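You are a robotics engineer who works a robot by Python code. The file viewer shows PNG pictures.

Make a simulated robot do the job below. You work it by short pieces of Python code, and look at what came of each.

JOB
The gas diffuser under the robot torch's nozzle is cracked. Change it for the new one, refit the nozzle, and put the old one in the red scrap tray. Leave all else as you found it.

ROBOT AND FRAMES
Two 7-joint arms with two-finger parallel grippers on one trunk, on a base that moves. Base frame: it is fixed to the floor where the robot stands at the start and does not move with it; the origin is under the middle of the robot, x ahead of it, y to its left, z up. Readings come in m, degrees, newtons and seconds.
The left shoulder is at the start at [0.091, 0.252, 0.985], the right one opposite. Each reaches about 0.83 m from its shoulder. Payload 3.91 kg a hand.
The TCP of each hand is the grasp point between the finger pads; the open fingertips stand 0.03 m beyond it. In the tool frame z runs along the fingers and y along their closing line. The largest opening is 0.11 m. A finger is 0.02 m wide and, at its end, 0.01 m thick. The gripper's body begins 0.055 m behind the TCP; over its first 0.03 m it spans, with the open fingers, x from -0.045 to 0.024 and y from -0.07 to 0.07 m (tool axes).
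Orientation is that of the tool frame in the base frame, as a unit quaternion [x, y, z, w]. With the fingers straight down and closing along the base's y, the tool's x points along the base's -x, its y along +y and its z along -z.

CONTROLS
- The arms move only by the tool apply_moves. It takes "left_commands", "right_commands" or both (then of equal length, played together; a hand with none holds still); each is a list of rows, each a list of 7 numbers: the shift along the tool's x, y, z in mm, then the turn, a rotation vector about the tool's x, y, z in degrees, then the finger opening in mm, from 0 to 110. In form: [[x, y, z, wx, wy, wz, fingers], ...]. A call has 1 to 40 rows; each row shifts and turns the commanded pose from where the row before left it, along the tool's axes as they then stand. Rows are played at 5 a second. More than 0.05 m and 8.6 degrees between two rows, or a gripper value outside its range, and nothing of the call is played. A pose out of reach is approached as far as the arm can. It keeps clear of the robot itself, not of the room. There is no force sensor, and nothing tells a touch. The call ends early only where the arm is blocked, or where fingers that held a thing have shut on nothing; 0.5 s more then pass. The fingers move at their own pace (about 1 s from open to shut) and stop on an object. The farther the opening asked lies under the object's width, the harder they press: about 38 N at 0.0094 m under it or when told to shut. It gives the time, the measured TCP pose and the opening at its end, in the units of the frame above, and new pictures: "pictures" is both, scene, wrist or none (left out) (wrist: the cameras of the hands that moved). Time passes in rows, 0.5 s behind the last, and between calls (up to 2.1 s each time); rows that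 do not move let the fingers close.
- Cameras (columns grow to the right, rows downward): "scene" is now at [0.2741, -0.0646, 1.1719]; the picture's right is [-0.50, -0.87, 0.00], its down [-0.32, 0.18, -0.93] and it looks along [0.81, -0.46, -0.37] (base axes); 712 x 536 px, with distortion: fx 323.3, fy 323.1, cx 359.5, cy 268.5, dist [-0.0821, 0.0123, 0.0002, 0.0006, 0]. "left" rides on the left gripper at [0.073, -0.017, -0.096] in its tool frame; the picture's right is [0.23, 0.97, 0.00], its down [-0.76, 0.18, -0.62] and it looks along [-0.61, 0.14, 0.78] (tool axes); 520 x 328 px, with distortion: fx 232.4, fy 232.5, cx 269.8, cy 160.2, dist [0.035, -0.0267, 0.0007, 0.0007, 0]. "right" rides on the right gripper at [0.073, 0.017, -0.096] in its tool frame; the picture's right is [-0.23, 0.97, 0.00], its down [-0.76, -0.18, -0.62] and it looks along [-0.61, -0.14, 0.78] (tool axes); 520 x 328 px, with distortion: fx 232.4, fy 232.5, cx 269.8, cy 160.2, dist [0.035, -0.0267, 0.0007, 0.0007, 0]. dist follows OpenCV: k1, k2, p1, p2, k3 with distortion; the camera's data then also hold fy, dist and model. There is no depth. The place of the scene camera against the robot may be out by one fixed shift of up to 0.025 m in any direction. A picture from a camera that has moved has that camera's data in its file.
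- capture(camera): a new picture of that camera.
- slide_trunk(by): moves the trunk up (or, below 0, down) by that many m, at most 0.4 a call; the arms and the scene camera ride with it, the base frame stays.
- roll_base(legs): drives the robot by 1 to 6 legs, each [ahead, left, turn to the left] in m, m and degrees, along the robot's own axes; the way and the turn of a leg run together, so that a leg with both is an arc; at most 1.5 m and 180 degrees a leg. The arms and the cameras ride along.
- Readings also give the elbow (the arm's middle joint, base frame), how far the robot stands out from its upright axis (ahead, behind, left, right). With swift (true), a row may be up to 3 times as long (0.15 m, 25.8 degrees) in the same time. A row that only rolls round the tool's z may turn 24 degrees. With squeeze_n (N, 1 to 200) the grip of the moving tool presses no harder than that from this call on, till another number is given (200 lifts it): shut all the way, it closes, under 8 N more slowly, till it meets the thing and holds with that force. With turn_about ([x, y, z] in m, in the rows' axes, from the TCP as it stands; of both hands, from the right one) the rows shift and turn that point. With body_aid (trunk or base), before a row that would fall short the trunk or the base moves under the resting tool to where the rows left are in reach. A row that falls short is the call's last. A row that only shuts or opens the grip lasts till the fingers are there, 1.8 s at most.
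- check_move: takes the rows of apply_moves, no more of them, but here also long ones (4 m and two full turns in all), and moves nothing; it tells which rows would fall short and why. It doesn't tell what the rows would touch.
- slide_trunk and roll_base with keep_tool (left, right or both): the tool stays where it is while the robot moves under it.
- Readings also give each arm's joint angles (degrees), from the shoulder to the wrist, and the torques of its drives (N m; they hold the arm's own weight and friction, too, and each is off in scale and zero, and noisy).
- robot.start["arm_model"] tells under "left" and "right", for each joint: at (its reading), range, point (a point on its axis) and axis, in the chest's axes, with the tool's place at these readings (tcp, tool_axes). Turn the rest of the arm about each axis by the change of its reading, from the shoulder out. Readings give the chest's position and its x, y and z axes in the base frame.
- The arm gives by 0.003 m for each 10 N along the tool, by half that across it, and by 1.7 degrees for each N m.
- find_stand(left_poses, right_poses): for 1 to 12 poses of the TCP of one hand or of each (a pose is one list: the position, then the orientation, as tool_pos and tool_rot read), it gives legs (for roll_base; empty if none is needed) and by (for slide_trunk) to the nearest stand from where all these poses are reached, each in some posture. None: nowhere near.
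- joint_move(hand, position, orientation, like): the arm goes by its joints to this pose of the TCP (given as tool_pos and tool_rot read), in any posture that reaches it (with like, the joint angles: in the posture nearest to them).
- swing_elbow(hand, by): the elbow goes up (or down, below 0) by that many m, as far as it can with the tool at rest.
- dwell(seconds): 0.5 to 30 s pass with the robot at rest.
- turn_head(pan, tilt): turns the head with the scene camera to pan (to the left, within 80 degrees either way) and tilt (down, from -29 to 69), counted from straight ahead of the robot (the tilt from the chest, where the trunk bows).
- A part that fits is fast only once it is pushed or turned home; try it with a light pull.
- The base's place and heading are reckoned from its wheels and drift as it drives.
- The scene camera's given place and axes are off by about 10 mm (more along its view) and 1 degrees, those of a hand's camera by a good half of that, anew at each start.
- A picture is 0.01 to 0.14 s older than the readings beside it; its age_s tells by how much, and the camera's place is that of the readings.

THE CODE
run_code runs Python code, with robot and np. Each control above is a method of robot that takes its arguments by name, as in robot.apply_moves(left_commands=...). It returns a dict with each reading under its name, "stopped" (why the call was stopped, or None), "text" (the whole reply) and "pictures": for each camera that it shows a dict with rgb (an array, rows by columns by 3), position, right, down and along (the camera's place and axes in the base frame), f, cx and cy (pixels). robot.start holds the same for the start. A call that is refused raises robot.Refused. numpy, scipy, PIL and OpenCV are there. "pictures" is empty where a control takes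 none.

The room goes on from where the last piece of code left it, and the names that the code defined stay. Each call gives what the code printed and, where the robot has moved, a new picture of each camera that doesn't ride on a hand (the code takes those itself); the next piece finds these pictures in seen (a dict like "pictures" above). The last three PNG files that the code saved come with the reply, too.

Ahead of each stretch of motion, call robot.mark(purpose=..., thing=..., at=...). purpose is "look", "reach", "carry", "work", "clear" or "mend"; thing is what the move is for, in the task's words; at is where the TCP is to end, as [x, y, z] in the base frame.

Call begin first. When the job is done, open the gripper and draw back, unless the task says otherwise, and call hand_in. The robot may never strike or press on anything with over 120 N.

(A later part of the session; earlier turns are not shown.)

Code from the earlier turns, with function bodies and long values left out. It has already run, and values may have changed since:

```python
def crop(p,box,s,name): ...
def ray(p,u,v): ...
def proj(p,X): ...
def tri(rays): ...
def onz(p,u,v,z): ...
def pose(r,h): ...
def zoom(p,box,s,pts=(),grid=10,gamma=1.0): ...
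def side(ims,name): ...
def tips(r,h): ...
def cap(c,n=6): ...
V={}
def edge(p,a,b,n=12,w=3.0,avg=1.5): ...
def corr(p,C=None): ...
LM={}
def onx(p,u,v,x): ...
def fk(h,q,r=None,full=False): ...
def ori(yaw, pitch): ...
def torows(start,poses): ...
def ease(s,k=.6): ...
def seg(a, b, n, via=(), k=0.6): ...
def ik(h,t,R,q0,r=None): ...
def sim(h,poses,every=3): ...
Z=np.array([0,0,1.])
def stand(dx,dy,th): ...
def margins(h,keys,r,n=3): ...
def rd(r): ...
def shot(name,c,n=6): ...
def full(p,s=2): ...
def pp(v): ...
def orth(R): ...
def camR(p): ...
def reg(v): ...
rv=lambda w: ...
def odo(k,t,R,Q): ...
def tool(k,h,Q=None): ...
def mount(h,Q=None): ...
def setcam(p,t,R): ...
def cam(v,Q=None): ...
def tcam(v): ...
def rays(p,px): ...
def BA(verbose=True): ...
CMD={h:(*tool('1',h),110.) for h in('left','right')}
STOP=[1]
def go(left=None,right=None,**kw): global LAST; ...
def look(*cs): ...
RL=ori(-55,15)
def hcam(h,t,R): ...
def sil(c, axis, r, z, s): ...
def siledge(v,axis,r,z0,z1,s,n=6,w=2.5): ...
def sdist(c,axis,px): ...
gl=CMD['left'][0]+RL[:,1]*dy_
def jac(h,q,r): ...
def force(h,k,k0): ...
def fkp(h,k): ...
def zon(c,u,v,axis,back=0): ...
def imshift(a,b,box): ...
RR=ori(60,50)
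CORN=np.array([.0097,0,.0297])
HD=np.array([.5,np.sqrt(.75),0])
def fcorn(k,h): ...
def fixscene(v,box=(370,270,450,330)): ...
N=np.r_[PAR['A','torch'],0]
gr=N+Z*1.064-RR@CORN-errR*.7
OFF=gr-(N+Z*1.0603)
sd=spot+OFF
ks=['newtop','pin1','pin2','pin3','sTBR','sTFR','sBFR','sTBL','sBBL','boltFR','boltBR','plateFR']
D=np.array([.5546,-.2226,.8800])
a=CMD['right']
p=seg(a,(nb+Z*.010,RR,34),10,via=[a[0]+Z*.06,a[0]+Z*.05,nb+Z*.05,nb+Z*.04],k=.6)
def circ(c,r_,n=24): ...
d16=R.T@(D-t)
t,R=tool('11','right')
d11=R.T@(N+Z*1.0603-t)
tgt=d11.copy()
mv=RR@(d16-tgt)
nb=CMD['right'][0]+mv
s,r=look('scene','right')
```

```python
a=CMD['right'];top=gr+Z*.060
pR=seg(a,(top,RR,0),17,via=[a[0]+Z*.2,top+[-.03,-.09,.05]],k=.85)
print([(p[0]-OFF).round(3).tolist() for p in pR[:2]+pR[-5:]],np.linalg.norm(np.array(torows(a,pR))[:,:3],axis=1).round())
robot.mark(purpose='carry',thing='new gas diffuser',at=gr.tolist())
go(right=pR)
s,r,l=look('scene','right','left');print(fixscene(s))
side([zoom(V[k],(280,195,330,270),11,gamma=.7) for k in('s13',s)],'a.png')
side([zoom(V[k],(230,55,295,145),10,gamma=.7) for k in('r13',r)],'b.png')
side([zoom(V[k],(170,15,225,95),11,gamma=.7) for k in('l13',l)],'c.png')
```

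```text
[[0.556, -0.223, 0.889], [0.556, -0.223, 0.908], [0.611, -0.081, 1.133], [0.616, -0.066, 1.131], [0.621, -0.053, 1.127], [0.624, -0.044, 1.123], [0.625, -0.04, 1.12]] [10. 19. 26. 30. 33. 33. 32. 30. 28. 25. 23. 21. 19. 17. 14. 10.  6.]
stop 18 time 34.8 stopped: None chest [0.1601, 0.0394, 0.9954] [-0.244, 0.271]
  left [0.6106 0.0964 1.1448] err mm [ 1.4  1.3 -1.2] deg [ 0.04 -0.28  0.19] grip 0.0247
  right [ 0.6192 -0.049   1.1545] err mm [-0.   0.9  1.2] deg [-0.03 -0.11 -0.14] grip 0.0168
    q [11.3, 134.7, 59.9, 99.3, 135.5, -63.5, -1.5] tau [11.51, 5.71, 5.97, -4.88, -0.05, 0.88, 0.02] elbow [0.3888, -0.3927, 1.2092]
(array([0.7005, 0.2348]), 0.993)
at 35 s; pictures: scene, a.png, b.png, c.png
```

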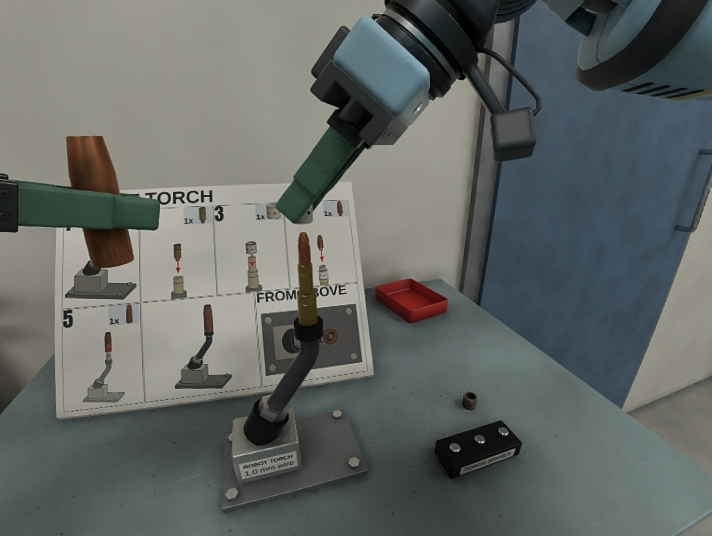

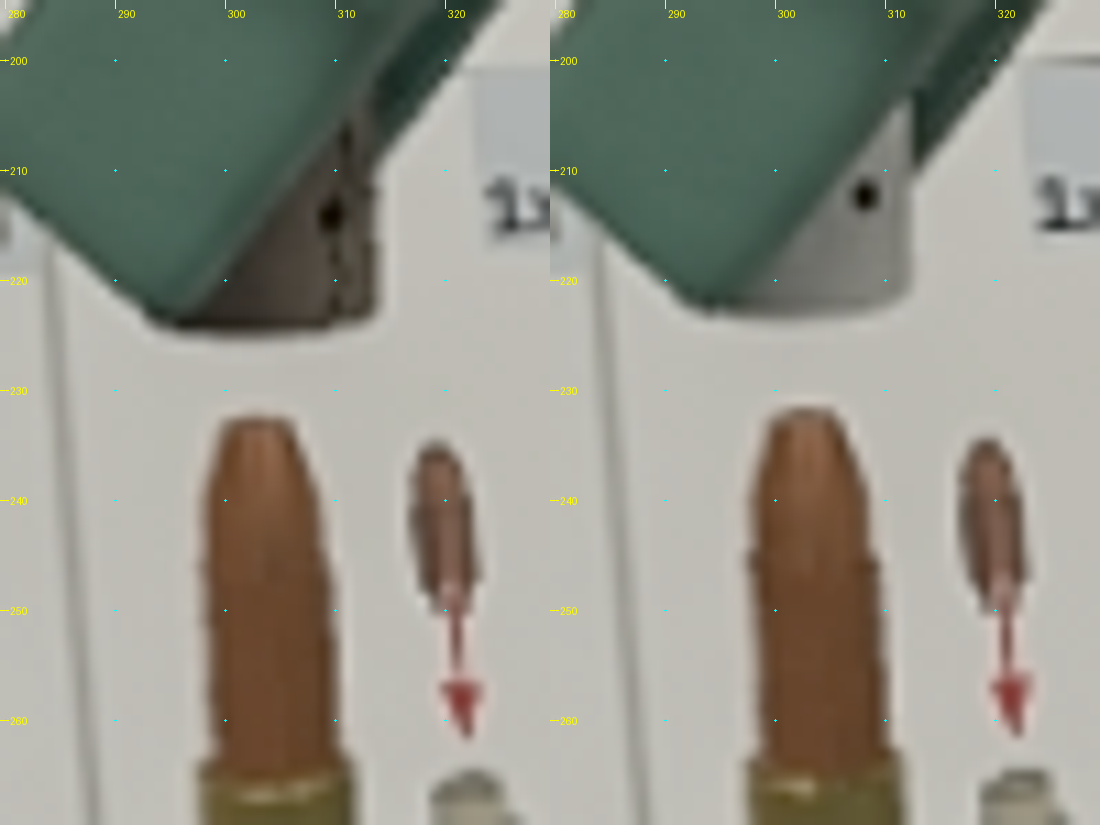

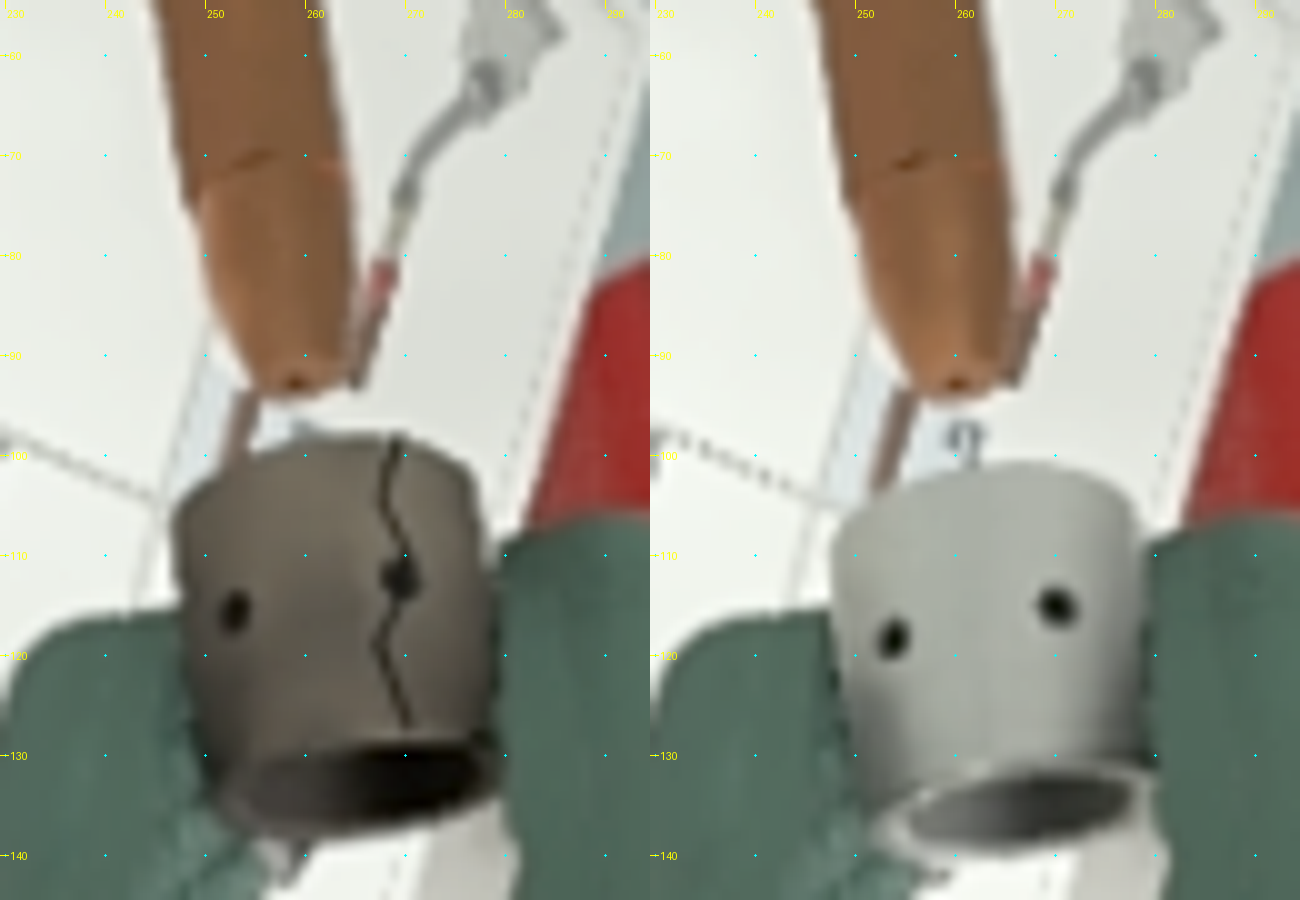

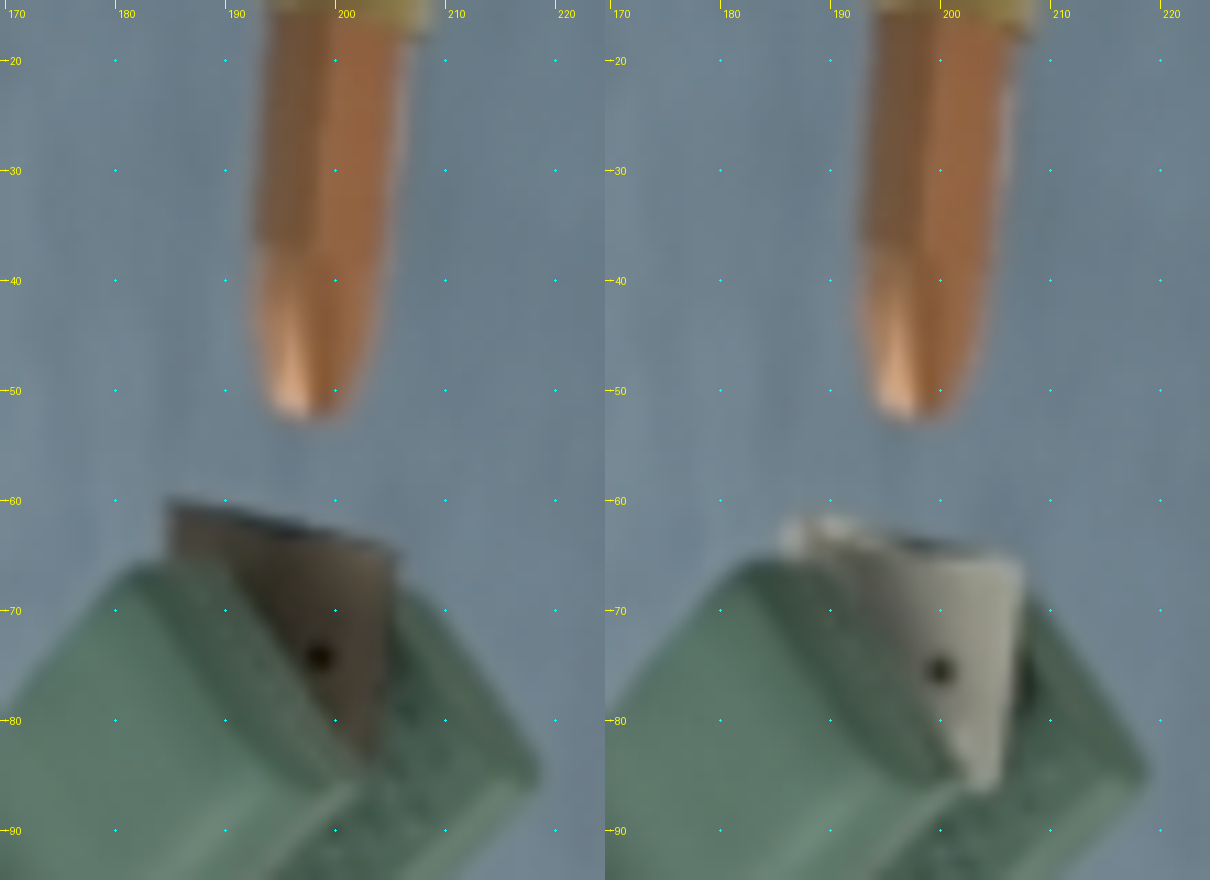

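```python
def ssd(c,axis,px):
    # signed sideways distance of pixel rays from a vertical axis, and the sideways direction
    d=rays(c,px);k=np.array(axis[:2])-c['position'][:2];n=np.array([-k[1],k[0]])/np.linalg.norm(k)
    return (k[0]*d[:,1]-k[1]*d[:,0])/np.linalg.norm(d[:,:2],axis=1)*1000,n
def rep(v,r_,z0,z1,n=5,w=2.5,ss=(1,-1),lab=''):
    o=[]
    for s_ in ss:
        e=siledge(v,N,r_,z0,z1,s_,n,w);x,nn=ssd(cam(v),N,e);o.append(np.median(x));print('   ',s_,x.round(2))
    print(v,lab,'centre',round(np.mean(o),2),'R',round((o[0]-o[-1])/2,2),'n',nn)
rep('r18',.006,1.07,1.085,lab='holder');rep('r18',.0087,1.1245,1.129,lab='diff')
rep('s18',.006,1.065,1.085,lab='holder');rep('s18',.0042,1.104,1.11,lab='tip');rep('s18',.0087,1.1255,1.131,ss=(-1,),lab='diff')
rep('l18',.006,1.078,1.085,lab='holder');rep('l18',.0042,1.104,1.11,lab='tip');rep('l18',.0087,1.1245,1.133,lab='diff')
print(ssd(cam('l18'),N,[(185.4,63),(207.6,66.8)]),ssd(cam('r18'),N,[(260.1,92.9),(266.3,135.4)]))
```

```text
1 [6.   6.06 6.   6.12 6.12]
    -1 [-6.12 -6.   -6.   -6.12 -6.06]
r18 holder centre 0.0 R 6.06 n [-0.7894  0.6139]
    1 [8.92 8.42 9.03 8.76 8.59]
    -1 [-8.48 -8.59 -8.42 -8.87 -8.76]
r18 diff centre 0.08 R 8.67 n [-0.7894  0.6139]
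    1 [6.26 6.34 6.34 6.42 6.34]
    -1 [-5.65 -5.66 -5.75 -5.83 -5.66]
s18 holder centre 0.34 R 6.0 n [0.1439 0.9896]
    1 [5.02 4.77 4.77 4.44 4.04]
    -1 [-4.12 -4.04 -4.04 -3.87 -3.38]
s18 tip centre 0.37 R 4.4 n [0.1439 0.9896]
    -1 [-8.13 -8.14 -8.22 -8.22 -8.62]
s18 diff centre -8.22 R 0.0 n [0.1439 0.9896]
    1 [5.46 5.61 6.39 6.39 5.69]
    -1 [-5.63 -5.7  -5.7  -5.62 -5.7 ]
l18 holder centre -0.01 R 5.69 n [0.9211 0.3893]
    1 [4.52 4.44 4.12 3.79 3.38]
    -1 [-4.12 -4.04 -4.2  -3.8  -3.  ]
l18 tip centre 0.04 R 4.08 n [0.9211 0.3893]
    1 [9.47 9.38 9.3  9.48 9.48]
    -1 [ -7.25  -8.7  -10.08  -9.35  -7.72]
l18 diff centre 0.38 R 9.08 n [0.9211 0.3893]
(array([-9.0061,  9.5718]), array([0.9211, 0.3893])) (array([-0.0562,  0.0108]), array([-0.7894,  0.6139]))
at 35 s; pictures: none, as the robot has not moved
```

```python
print(zon(cam('s18'),302,223.6,N,.0087))
a=CMD['right']
go(right=seg(a,(a[0]+[-.0001,-.0002,-.033],RR,0),6,k=.5))
print('force',force('right',STOP[0],18),(fkp('right',STOP[0])[0]-fkp('right',18)[0])*1000)
s,r,l=look('scene','right','left');print(fixscene(s))
side([zoom(V[s],(280,225,330,305),10,gamma=.7),zoom(V[r],(235,70,295,160),9,gamma=.7),zoom(V[l],(175,0,230,65),10,gamma=.7)],'a.png')
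rep(r,.006,1.068,1.084,lab='holder');rep(r,.0087,1.0915,1.096,lab='diff')
rep(s,.006,1.065,1.083,lab='holder');rep(s,.0087,1.0925,1.099,ss=(-1,),lab='diff')
rep(l,.006,1.078,1.085,lab='holder');rep(l,.0087,1.0915,1.1,lab='diff')
```

```text
[ 0.6166 -0.0381  1.1231]
stop 19 time 36.5 stopped: None chest [0.16, 0.0395, 0.9954] [-0.244, 0.271]
  left [0.6106 0.0965 1.1448] err mm [ 1.4  1.4 -1.2] deg [ 0.04 -0.28  0.19] grip 0.0247
  right [ 0.62   -0.0505  1.1196] err mm [ 0.9 -0.4 -0.7] deg [ 0.12 -0.15 -0.13] grip 0.0168
    q [10.4, 132.5, 57.8, 105.1, 132.6, -59.0, 0.1] tau [12.01, 5.95, 6.14, -4.48, -0.18, 1.02, 0.11] elbow [0.3861, -0.4065, 1.1961]
force [0.3 0.4 0.4] [ -0.4699  -0.0676 -35.3385]
(array([0.6031, 0.1964]), 0.994)
    1 [4.9  4.97 5.03 6.96 5.1 ]
    -1 [-7.1  -7.09 -7.08 -7.08 -7.02]
r19 holder centre -1.03 R 6.06 n [-0.7949  0.6067]
    1 [8.03 7.7  7.65 7.6  8.04]
    -1 [-9.76 -9.98 -9.81 -7.59 -9.86]
r19 diff centre -1.05 R 8.76 n [-0.7949  0.6067]
    1 [6.17 6.25 6.25 6.34 6.34]
    -1 [-5.83 -5.83 -5.83 -5.92 -5.83]
s19 holder centre 0.21 R 6.04 n [0.1439 0.9896]
    -1 [-8.53 -8.45 -8.62 -8.87 -9.79]
s19 diff centre -8.62 R 0.0 n [0.1439 0.9896]
    1 [5.46 5.61 6.47 5.46 5.53]
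    -1 [-5.55 -5.7  -5.7  -5.62 -5.47]
l19 holder centre -0.05 R 5.58 n [0.9212 0.3891]
    1 [8.86 9.02 9.1  8.94 9.02]
    -1 [-8.93 -9.53 -7.78 -7.24 -7.54]
l19 diff centre 0.62 R 8.4 n [0.9212 0.3891]
at 36 s; pictures: scene, a.png
```

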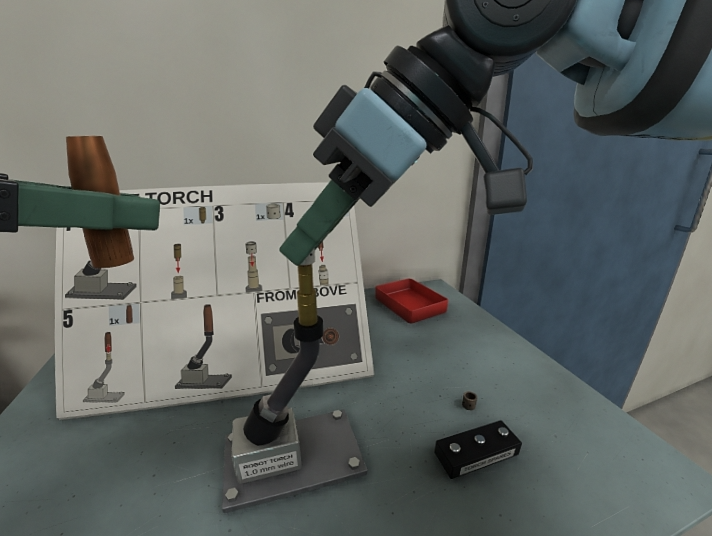

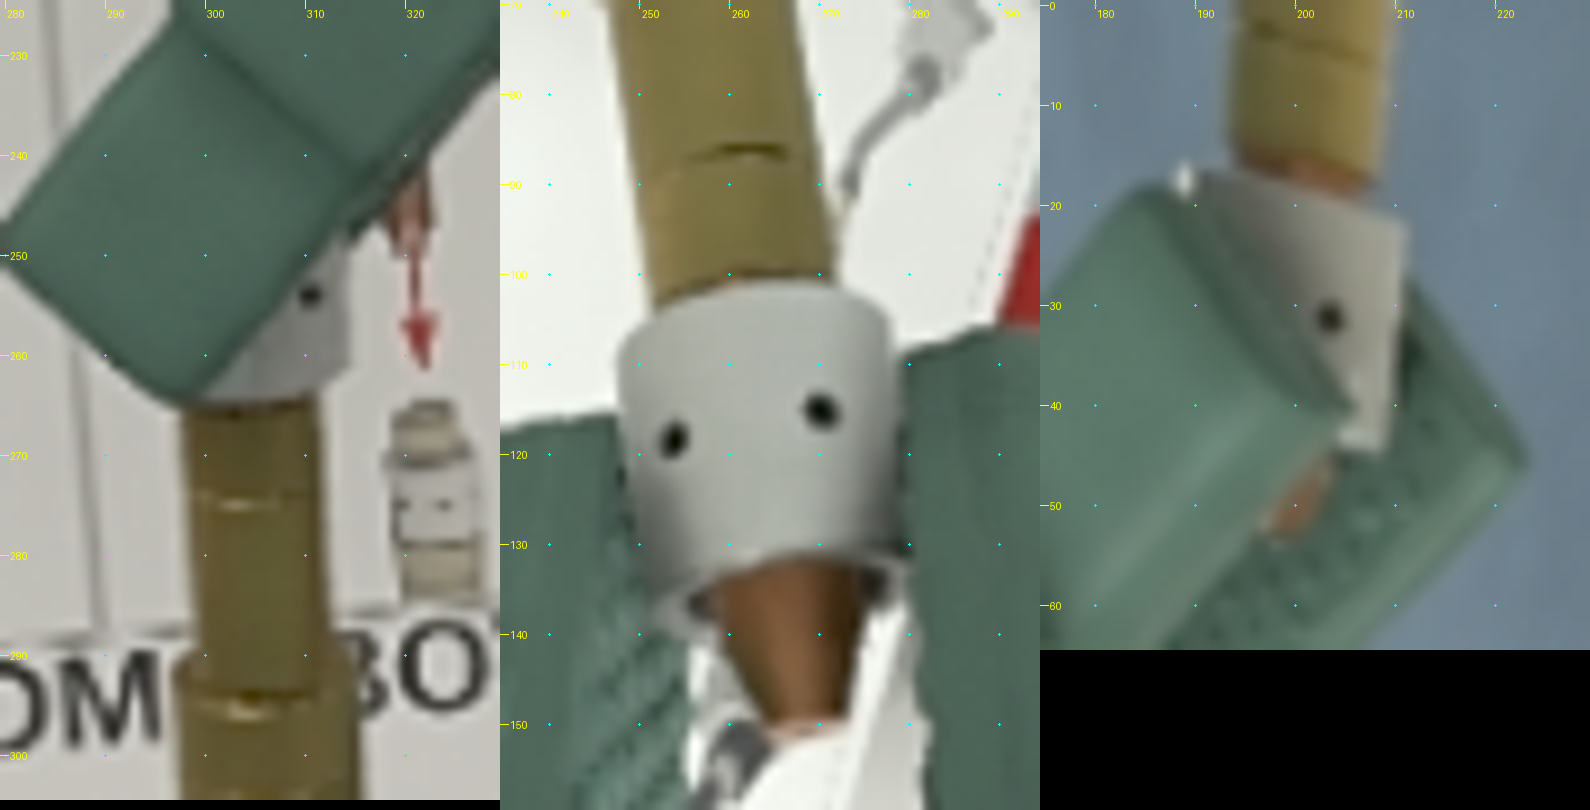

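```python
a=CMD['right'];z19=fkp('right',19)[0][2];print('to seat by joints',(z19-fkp('right',11)[0][2])*1000+1.3)
seat=a[0]-Z*.0305
robot.mark(purpose='work',thing='new gas diffuser',at=seat.tolist())
go(right=seg(a,(a[0]-Z*.008,RR,0),4,k=0))
dz=(z19-fkp('right',STOP[0])[0][2])*1000;print('went',dz,'force',force('right',STOP[0],19))
if dz>7:
    go(right=seg(CMD['right'],(seat+Z*.005,RR,0),4,k=0)+seg((seat+Z*.005,RR,0),(seat,RR,0),3,k=0))
    print('went',(z19-fkp('right',STOP[0])[0][2])*1000,'force',force('right',STOP[0],19))
s,r=look('scene','right');print(fixscene(s))
side([zoom(V[s],(280,245,330,325),10,gamma=.7),zoom(V[r],(235,70,295,160),9,gamma=.7),zoom(V['r11'],(235,70,295,160),9,gamma=.7)],'a.png')
```

```text
to seat by joints 28.872867562503767
stop 20 time 37.6 stopped: None chest [0.1601, 0.0395, 0.9954] [-0.244, 0.271]
  left [0.6106 0.0965 1.1448] err mm [ 1.4  1.4 -1.2] deg [ 0.04 -0.28  0.19] grip 0.0247
  right [ 0.6196 -0.0497  1.1111] err mm [ 0.5  0.4 -1.2] deg [-0.03 -0.11 -0.14] grip 0.0168
    q [10.1, 132.1, 57.4, 106.2, 131.9, -58.0, 0.5] tau [11.84, 5.33, 6.13, -4.52, -0.14, 0.97, 0.09] elbow [0.3878, -0.4068, 1.1941]
went 7.3147511342746 force [-0.2 -0.7  0.1]
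stop 21 time 39.2 stopped: None chest [0.1598, 0.0395, 0.9954] [-0.244, 0.271]
  left [0.6104 0.0965 1.145 ] err mm [ 1.2  1.4 -1. ] deg [-0.01 -0.34  0.01] grip 0.0247
  right [ 0.6195 -0.05    1.0908] err mm [0.4 0.1 1. ] deg [ 0.01 -0.25 -0.01] grip 0.0168
    q [9.5, 131.0, 56.0, 109.3, 129.7, -55.1, 1.4] tau [10.8, 5.75, 4.8, -3.24, -0.08, 0.36, 0.14] elbow [0.3907, -0.4093, 1.1869]
went 27.434278073155127 force [-1.3 -1.4 -3.4]
(array([0.5006, 0.1939]), 0.995)
at 39 s; pictures: scene, a.png
```

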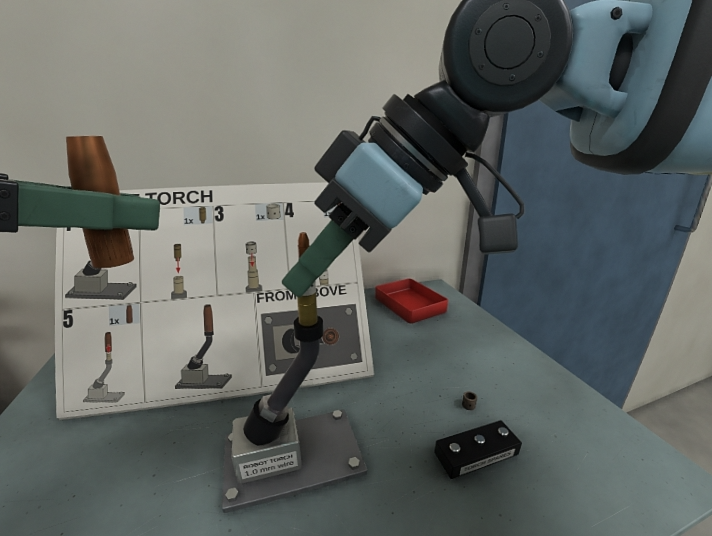

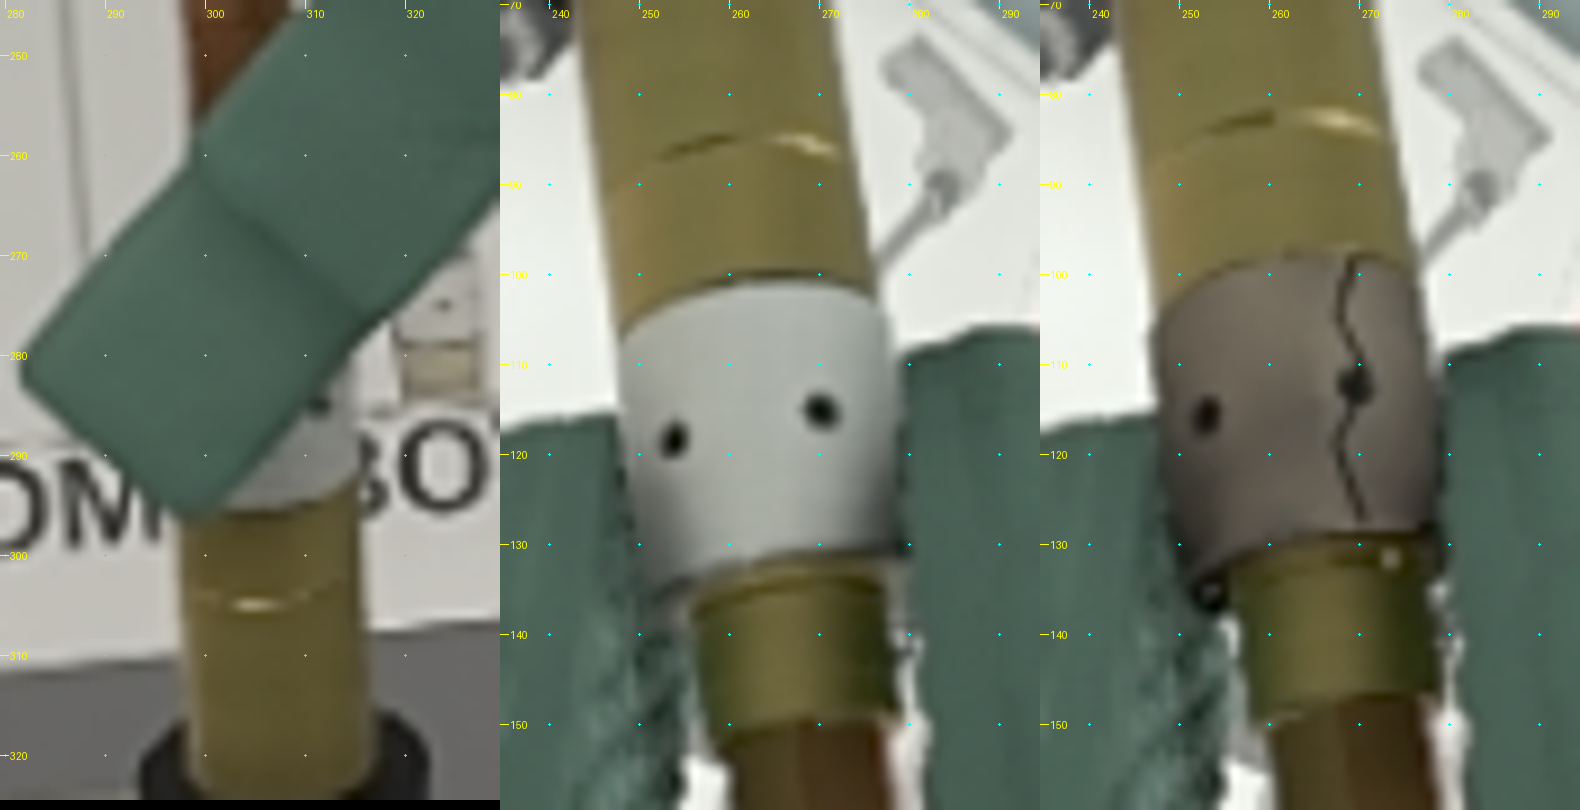

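```python
go(right=seg(CMD['right'],(seat-Z*.003,RR,0),2,k=0))
print('went',(z19-fkp('right',STOP[0])[0][2])*1000,'force',force('right',STOP[0],19))
neutral=seat+Z*.002
back=neutral-.11*np.array([.57,.82,0])
robot.mark(purpose='clear',thing='new gas diffuser',at=back.tolist())
go(right=[(neutral,RR,0),(neutral,RR,40)]+seg((neutral,RR,40),(back,RR,40),7,via=[neutral-.05*HD],k=.8))
s,r=look('scene','right');print(fixscene(s))
side([zoom(V['s9'],(280,225,330,345),8,gamma=.7),zoom(V[s],(280,225,330,345),8,gamma=.7),zoom(V[r],(235,95,305,215),8,gamma=.7)],'a.png')
rep(r,.0083,1.04,1.057,lab='seat');rep(r,.0087,1.063,1.073,lab='diff')
rep(s,.0083,1.04,1.057,lab='seat');rep(s,.0087,1.066,1.074,lab='diff')
```

```text
stop 22 time 39.9 stopped: None chest [0.1596, 0.0396, 0.9955] [-0.244, 0.271]
  left [0.6101 0.0966 1.145 ] err mm [ 0.9  1.5 -1. ] deg [-0.01 -0.34  0.01] grip 0.0247
  right [ 0.6193 -0.0501  1.0907] err mm [ 0.2 -0.   3.9] deg [ 0.3  -0.59 -0.28] grip 0.0168
    q [9.5, 130.7, 55.9, 109.6, 129.4, -54.7, 1.6] tau [7.41, 6.14, 2.83, -1.23, -0.01, -0.74, 0.11] elbow [0.3906, -0.4138, 1.1899]
went 28.24823617355343 force [ -2.1  -2.1 -10.8]
stop 23 time 42.3 stopped: None chest [0.16, 0.0394, 0.9954] [-0.244, 0.271]
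  left [0.6106 0.0964 1.1448] err mm [ 1.4  1.3 -1.2] deg [-0.04 -0.24  0.13] grip 0.0247
  right [ 0.5561 -0.1405  1.0904] err mm [-0.3 -0.2 -1.4] deg [ 0.25 -0.07 -0.18] grip 0.0396
    q [21.7, 112.4, 53.8, 120.2, 128.5, -67.7, 1.5] tau [7.84, 9.84, 5.73, -3.96, -0.2, 0.98, -0.03] elbow [0.3378, -0.4875, 1.1223]
(array([-1.1944, -0.5179]), 0.676)
    1 [7.57 7.47 7.58 7.58 9.84]
    -1 [ -8.93  -8.72 -10.06  -7.89  -8.92]
r23 seat centre -0.67 R 8.25 n [-0.8049  0.5934]
    1 [9.82 9.01 8.4  8.5  8.5 ]
    -1 [-10.03  -9.42  -6.66  -9.41  -9.41]
r23 diff centre -0.46 R 8.96 n [-0.8049  0.5934]
    1 [6.43 7.06 6.98 6.81 8.21]
    -1 [-9.2  -9.47 -9.46 -9.54 -7.15]
s23 seat centre -1.24 R 8.22 n [0.1439 0.9896]
    1 [8.27 8.27 8.19 8.02 8.02]
    -1 [ -7.22 -10.01  -9.92  -9.57  -9.56]
s23 diff centre -0.69 R 8.88 n [0.1439 0.9896]
at 42 s; pictures: scene, a.png
```

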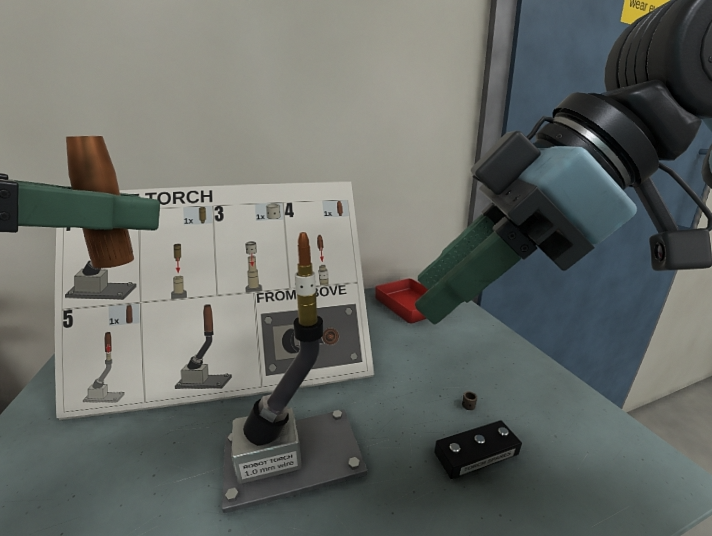

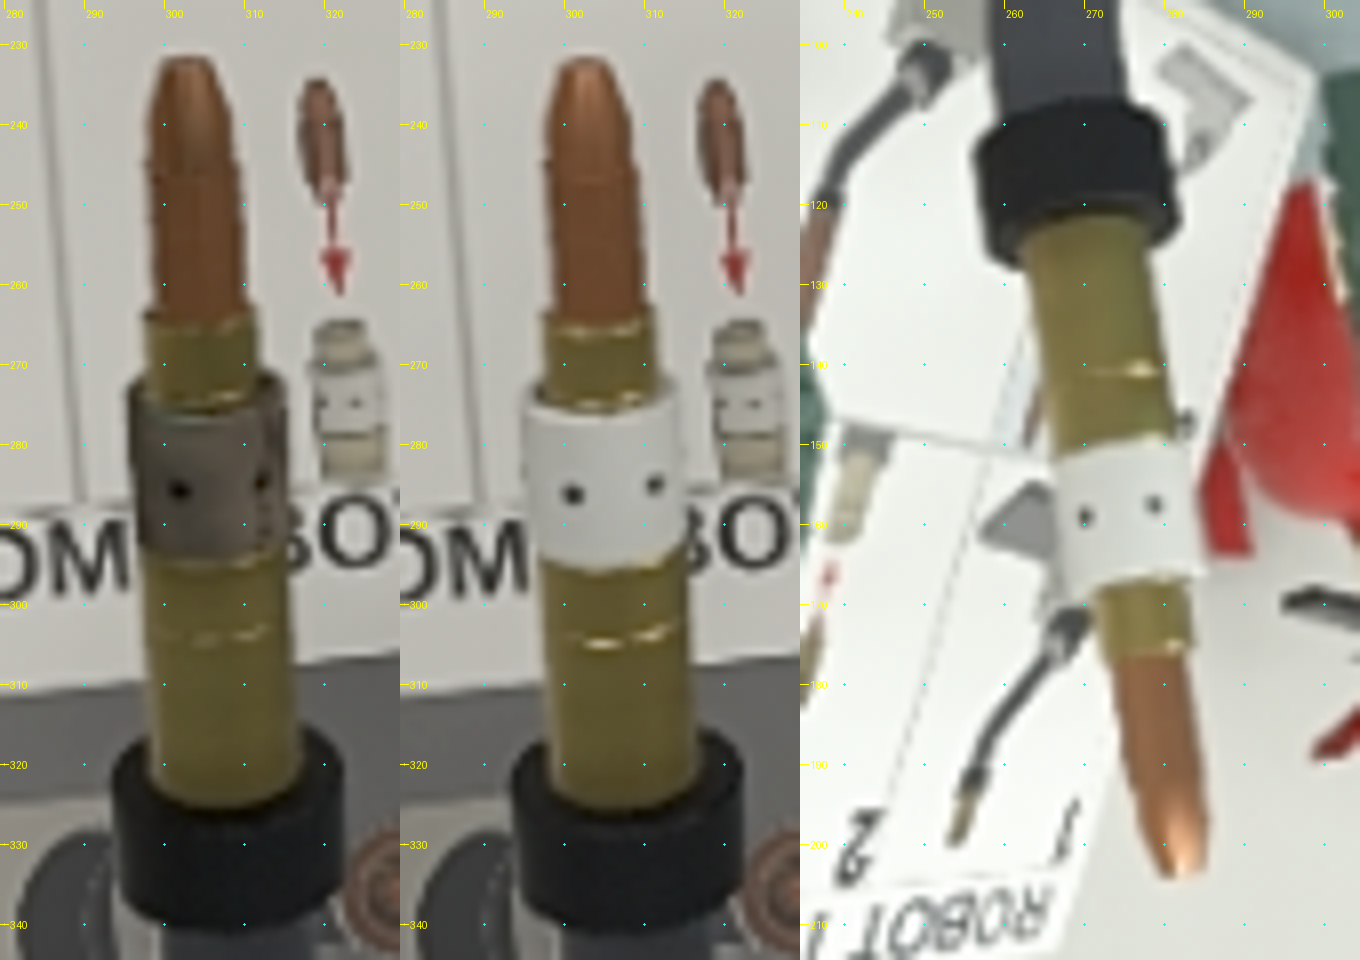

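```python
a=CMD['left'];ov=gl+[0,-.001,.104]
p=seg(a,(ov,RL,0),9,via=[ov+[-.008,.06,.012]],k=.85)
robot.mark(purpose='carry',thing='nozzle',at=(gl+Z*.011).tolist())
go(left=p)
s,r,l=look('scene','right','left');SB=(225,395,370,515);print(fixscene(s,SB))
side([zoom(V[s],(270,170,335,300),7,gamma=.7),zoom(V[r],(245,140,315,240),7,gamma=.7),zoom(V[l],(245,0,335,130),6,gamma=.7)],'a.png')
rep(s,.0042,1.104,1.11,lab='tip');rep(s,.006,1.079,1.085,lab='holder');rep(s,.0125,1.127,1.14,lab='nozzle',w=3)
rep(l,.0042,1.103,1.109,lab='tip',w=5);rep(l,.0125,1.127,1.14,lab='nozzle',w=5)
rep(r,.0042,1.103,1.109,lab='tip');rep(r,.0125,1.1245,1.128,lab='nozzle')
```

```text
stop 24 time 44.5 stopped: None chest [0.1601, 0.0394, 0.9954] [-0.244, 0.271]
  left [ 0.6241 -0.0407  1.1593] err mm [-0.1  0.2 -0.7] deg [ 0.14 -0.24  0.08] grip 0.0247
    q [138.0, 7.8, -63.8, 92.6, -108.9, 48.0, -150.0] tau [13.15, -1.56, 5.26, -3.27, -0.5, -0.65, -0.12] elbow [0.4417, 0.3707, 1.0642]
  right [ 0.5566 -0.1402  1.0899] err mm [ 0.2  0.1 -1.9] deg [ 0.16  0.   -0.07] grip 0.0396
(array([0.3515, 0.3133]), 0.979)
    1 [4.69 4.53 4.44 4.12 3.71]
    -1 [-4.37 -4.37 -4.37 -4.12 -3.63]
s24 tip centre 0.04 R 4.41 n [0.1439 0.9896]
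    1 [7.02 6.25 6.17 6.08 6.08]
    -1 [-6.51 -6.26 -6.09 -6.   -6.  ]
s24 holder centre 0.04 R 6.13 n [0.1439 0.9896]
    1 [11.47 13.6  12.65 11.8  11.96]
    -1 [-14.12 -14.27 -14.35 -14.34 -14.33]
s24 nozzle centre -1.19 R 13.14 n [0.1439 0.9896]
    1 [4.55 4.51 4.51 4.44 3.96]
    -1 [-4.47 -4.51 -4.52 -4.48 -4.08]
l24 tip centre 0.02 R 4.5 n [0.7041 0.7101]
    1 [11.53 11.65 11.64 11.54 14.31]
    -1 [-13.56 -13.66 -13.63 -13.69 -13.75]
l24 nozzle centre -1.01 R 12.65 n [0.7041 0.7101]
    1 [4.79 4.69 4.69 4.4  4.1 ]
    -1 [-4.2  -4.2  -4.1  -3.71 -3.32]
r24 tip centre 0.29 R 4.4 n [-0.8037  0.595 ]
    1 [12.21 12.21 12.21 12.31 12.6 ]
    -1 [-12.98 -12.98 -13.08 -13.17 -13.27]
r24 nozzle centre -0.43 R 12.64 n [-0.8037  0.595 ]
at 45 s; pictures: scene, a.png
```

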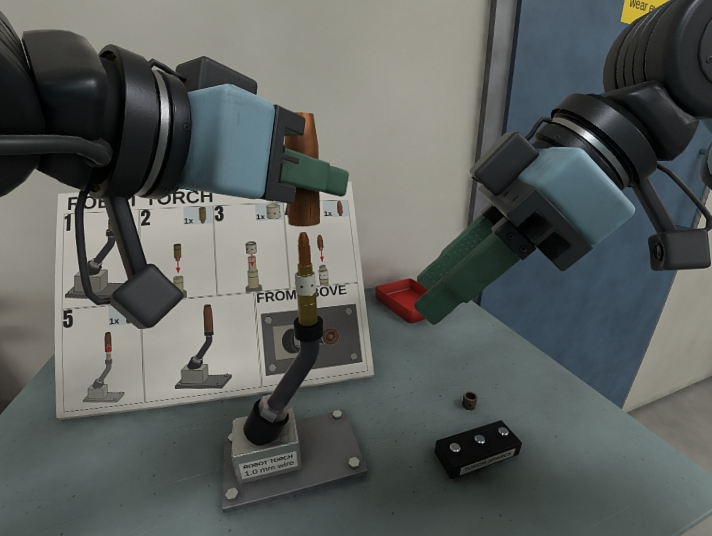

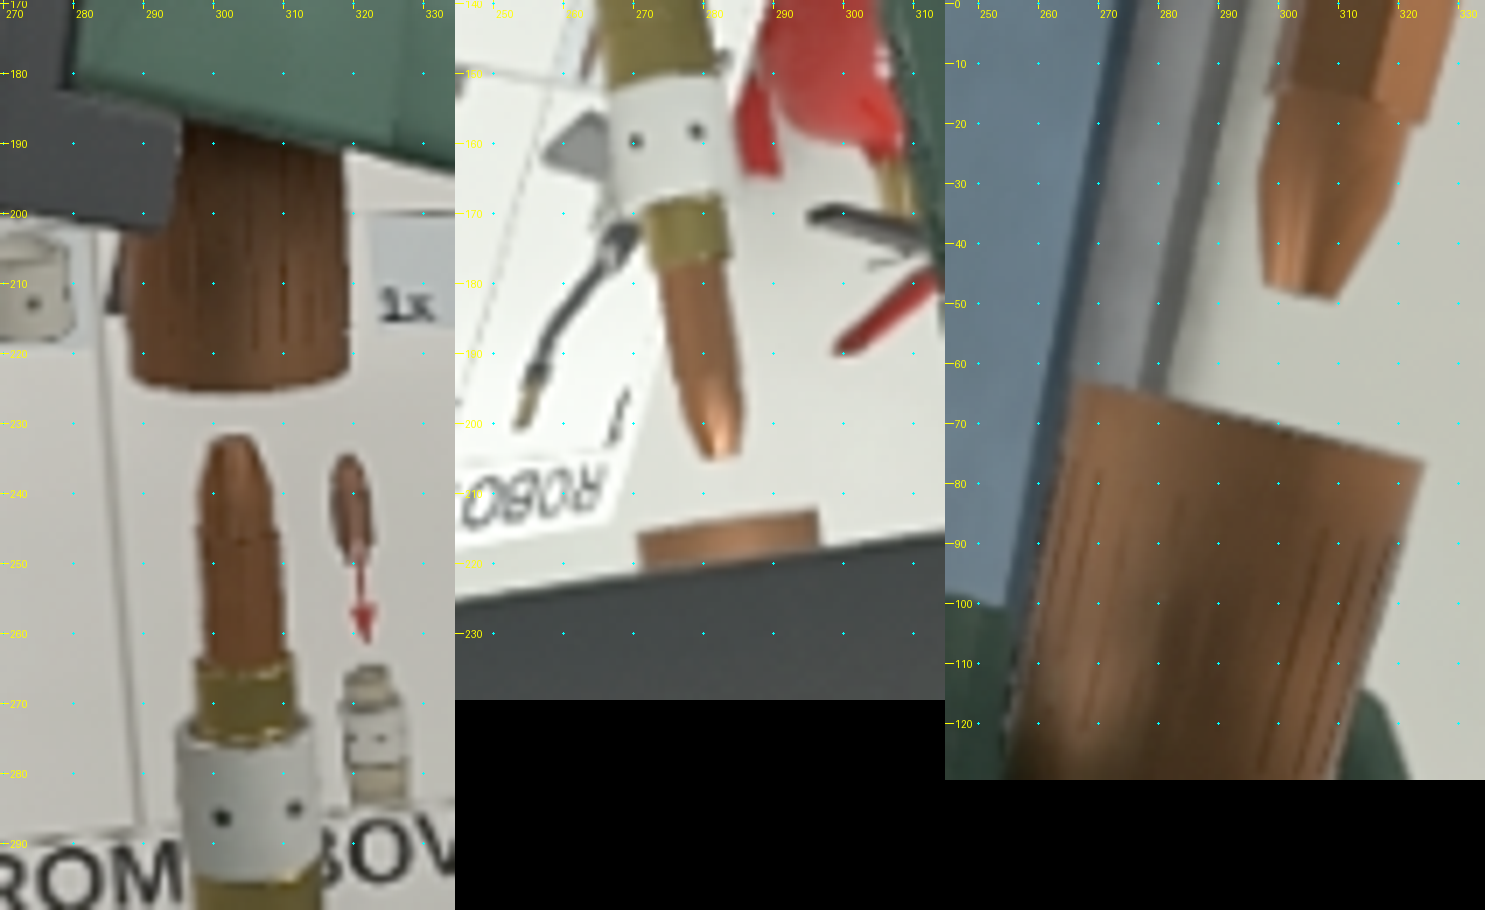

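```python
print(zon(cam(s),304,225.6,N,.0126))
a=CMD['left']
go(left=seg(a,(a[0]+[.0001,.0015,-.041],RL,0),6,k=.5))
print('force',force('left',STOP[0],24),(fkp('left',STOP[0])[0]-fkp('left',24)[0])*1000)
s,r,l=look('scene','right','left');print(fixscene(s,SB))
side([zoom(V[s],(270,210,335,340),7,gamma=.7),zoom(V[r],(245,110,315,230),7,gamma=.7),zoom(V[l],(245,0,345,130),6,gamma=.7)],'a.png')
rep(s,.0083,1.048,1.058,lab='seat');rep(s,.0125,1.083,1.09,lab='nozzle',w=2)
rep(l,.0087,1.063,1.074,lab='diff',w=4);rep(l,.0125,1.084,1.096,lab='nozzle',w=4)
rep(r,.0083,1.038,1.056,lab='seat');rep(r,.0125,1.084,1.104,lab='nozzle')
```

```text
[ 0.6124 -0.0392  1.1224]
stop 25 time 46.0 stopped: None chest [0.1601, 0.0396, 0.9953] [-0.244, 0.271]
  left [ 0.6252 -0.0396  1.1179] err mm [ 0.9 -0.2 -1.1] deg [-0.04 -0.24  0.13] grip 0.0247
    q [133.6, 9.6, -66.0, 97.4, -114.5, 46.1, -146.9] tau [13.16, -1.9, 5.84, -3.42, -0.41, -0.63, -0.15] elbow [0.4417, 0.3806, 1.0358]
  right [ 0.5572 -0.1398  1.0917] err mm [ 0.8  0.5 -0.1] deg [ 0.25  0.06 -0.04] grip 0.0396
force [-0.4  0.1  0.2] [  0.706    2.5711 -40.9106]
(array([0.4677, 0.3449]), 0.975)
    1 [8.3  8.21 8.04 7.86 9.51]
    -1 [ -8.39  -8.3   -8.21  -9.98 -10.15]
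s25 seat centre -0.09 R 8.3 n [0.1439 0.9896]
    1 [11.16 11.08 12.   11.75 12.91]
    -1 [-11.56 -11.73 -11.82 -11.91 -11.91]
s25 nozzle centre -0.03 R 11.79 n [0.1439 0.9896]
    1 [8.74 8.7  7.45 8.74 8.74]
    -1 [-8.9  -8.9  -8.42 -8.95 -8.91]
l25 diff centre -0.08 R 8.82 n [0.7132 0.7009]
    1 [13.14 13.36 13.41 13.34 13.3 ]
    -1 [-12.67 -12.2  -12.28 -12.32 -12.32]
l25 nozzle centre 0.51 R 12.83 n [0.7132 0.7009]
    1 [8.3 8.3 8.4 8.3 8.4]
    -1 [-7.99 -7.78 -8.09 -9.84 -7.79]
r25 seat centre 0.16 R 8.14 n [-0.804   0.5946]
    1 [13.19 13.29 13.19 13.19 12.79]
    -1 [-13.7  -11.9  -12.1  -12.2  -10.83]
r25 nozzle centre 0.54 R 12.65 n [-0.804   0.5946]
at 46 s; pictures: scene, a.png
```

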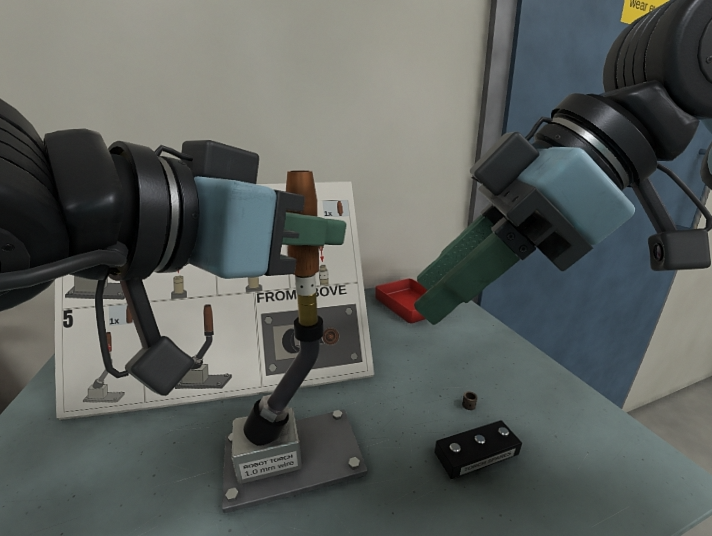

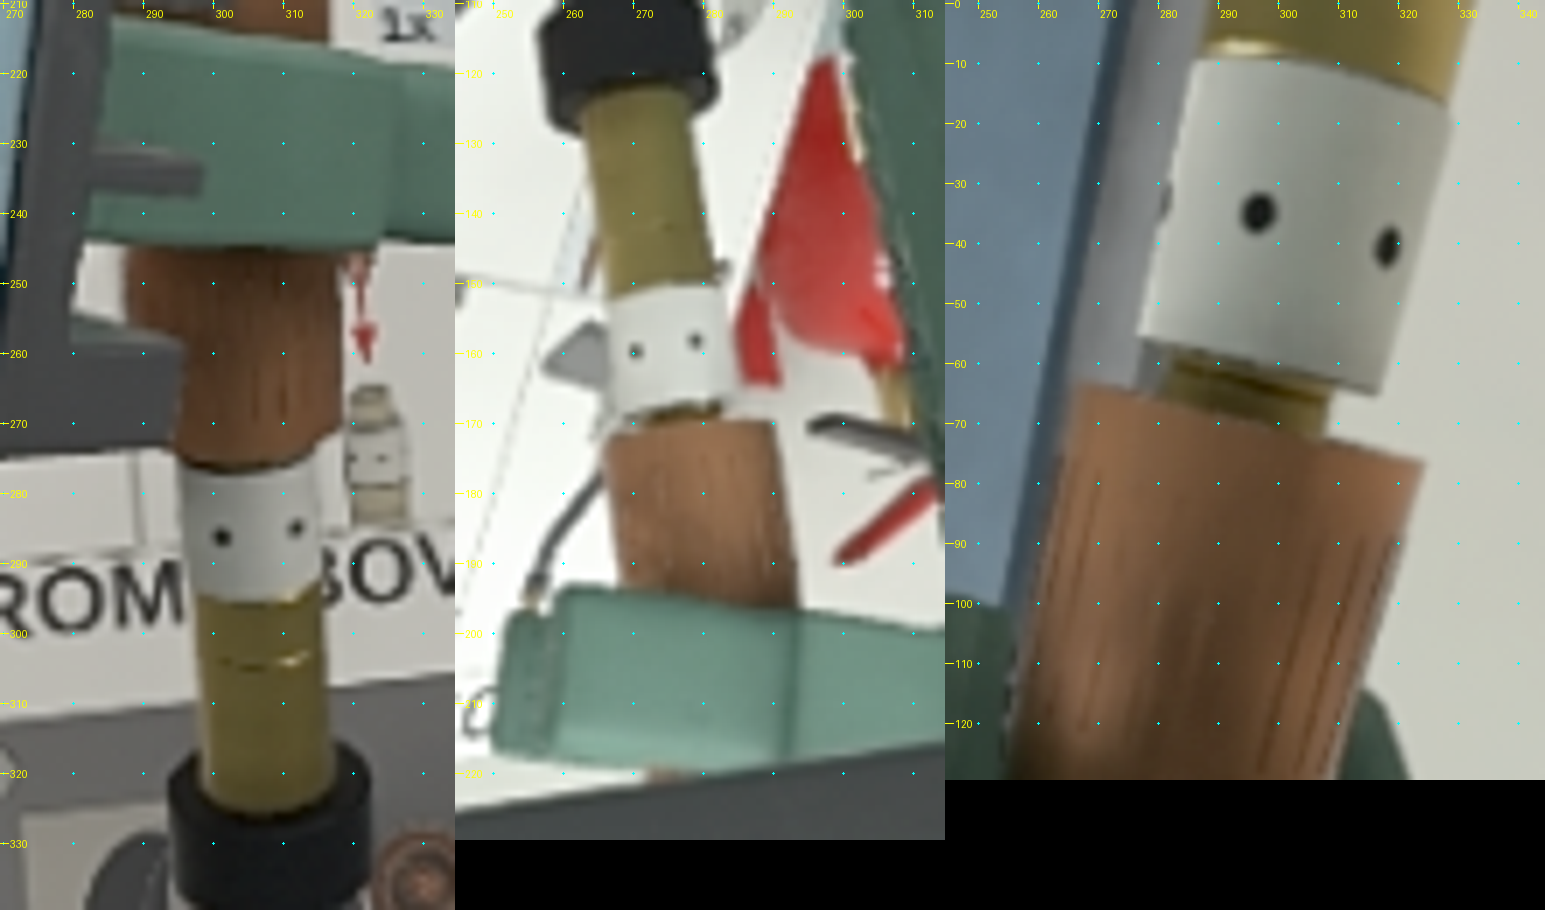

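```python
a=CMD['left'];z25=fkp('left',25)[0][2];b=a[0]+[-.0002,-.00055,0]
robot.mark(purpose='work',thing='nozzle',at=(b-Z*.052).tolist())
go(left=[(b-Z*d,RL,0) for d in(.001,.003,.005,.008)])
dz=(z25-fkp('left',STOP[0])[0][2])*1000;print('went',dz,'force',force('left',STOP[0],25))
if dz>7 and force('left',STOP[0],25)[2]>-3:
    go(left=seg(CMD['left'],(b-Z*.042,RL,0),7,k=.2))
    print('went',(z25-fkp('left',STOP[0])[0][2])*1000,'force',force('left',STOP[0],25))
s,r,l=look('scene','right','left');print(fixscene(s,SB))
side([zoom(V[s],(270,210,335,345),7,gamma=.7),zoom(V[r],(245,100,315,220),7,gamma=.7),zoom(V[l],(245,0,345,130),6,gamma=.7)],'a.png')
```

```text
stop 26 time 47.1 stopped: None chest [0.1602, 0.0395, 0.9953] [-0.244, 0.271]
  left [ 0.6257 -0.0388  1.1105] err mm [ 1.6  1.2 -0.5] deg [-0.04 -0.24  0.13] grip 0.0247
    q [132.8, 9.8, -66.5, 98.1, -115.5, 45.7, -146.4] tau [12.92, -2.37, 6.0, -3.23, -0.46, -0.65, -0.17] elbow [0.4458, 0.3843, 1.0327]
  right [ 0.5572 -0.1398  1.0917] err mm [ 0.8  0.5 -0.1] deg [ 0.25  0.06 -0.04] grip 0.0396
went 8.11302003275527 force [ 0.3 -0.8 -0. ]
stop 27 time 48.8 stopped: None chest [0.1598, 0.0394, 0.9954] [-0.244, 0.271]
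  left [ 0.625  -0.0396  1.0802] err mm [0.9 0.4 3.2] deg [-0.34 -0.27  0.08] grip 0.0247
    q [129.2, 10.6, -68.0, 100.9, -120.4, 44.3, -144.2] tau [10.86, -2.02, 3.19, -2.56, -0.06, 0.37, -0.13] elbow [0.4447, 0.3856, 1.0089]
  right [ 0.5568 -0.1399  1.0918] err mm [0.4 0.4 0. ] deg [ 0.16  0.   -0.07] grip 0.0396
went 38.40310808694114 force [-1.4  1.4 -5.8]
(array([0.3188, 0.3199]), 0.959)
at 49 s; pictures: scene, a.png
```

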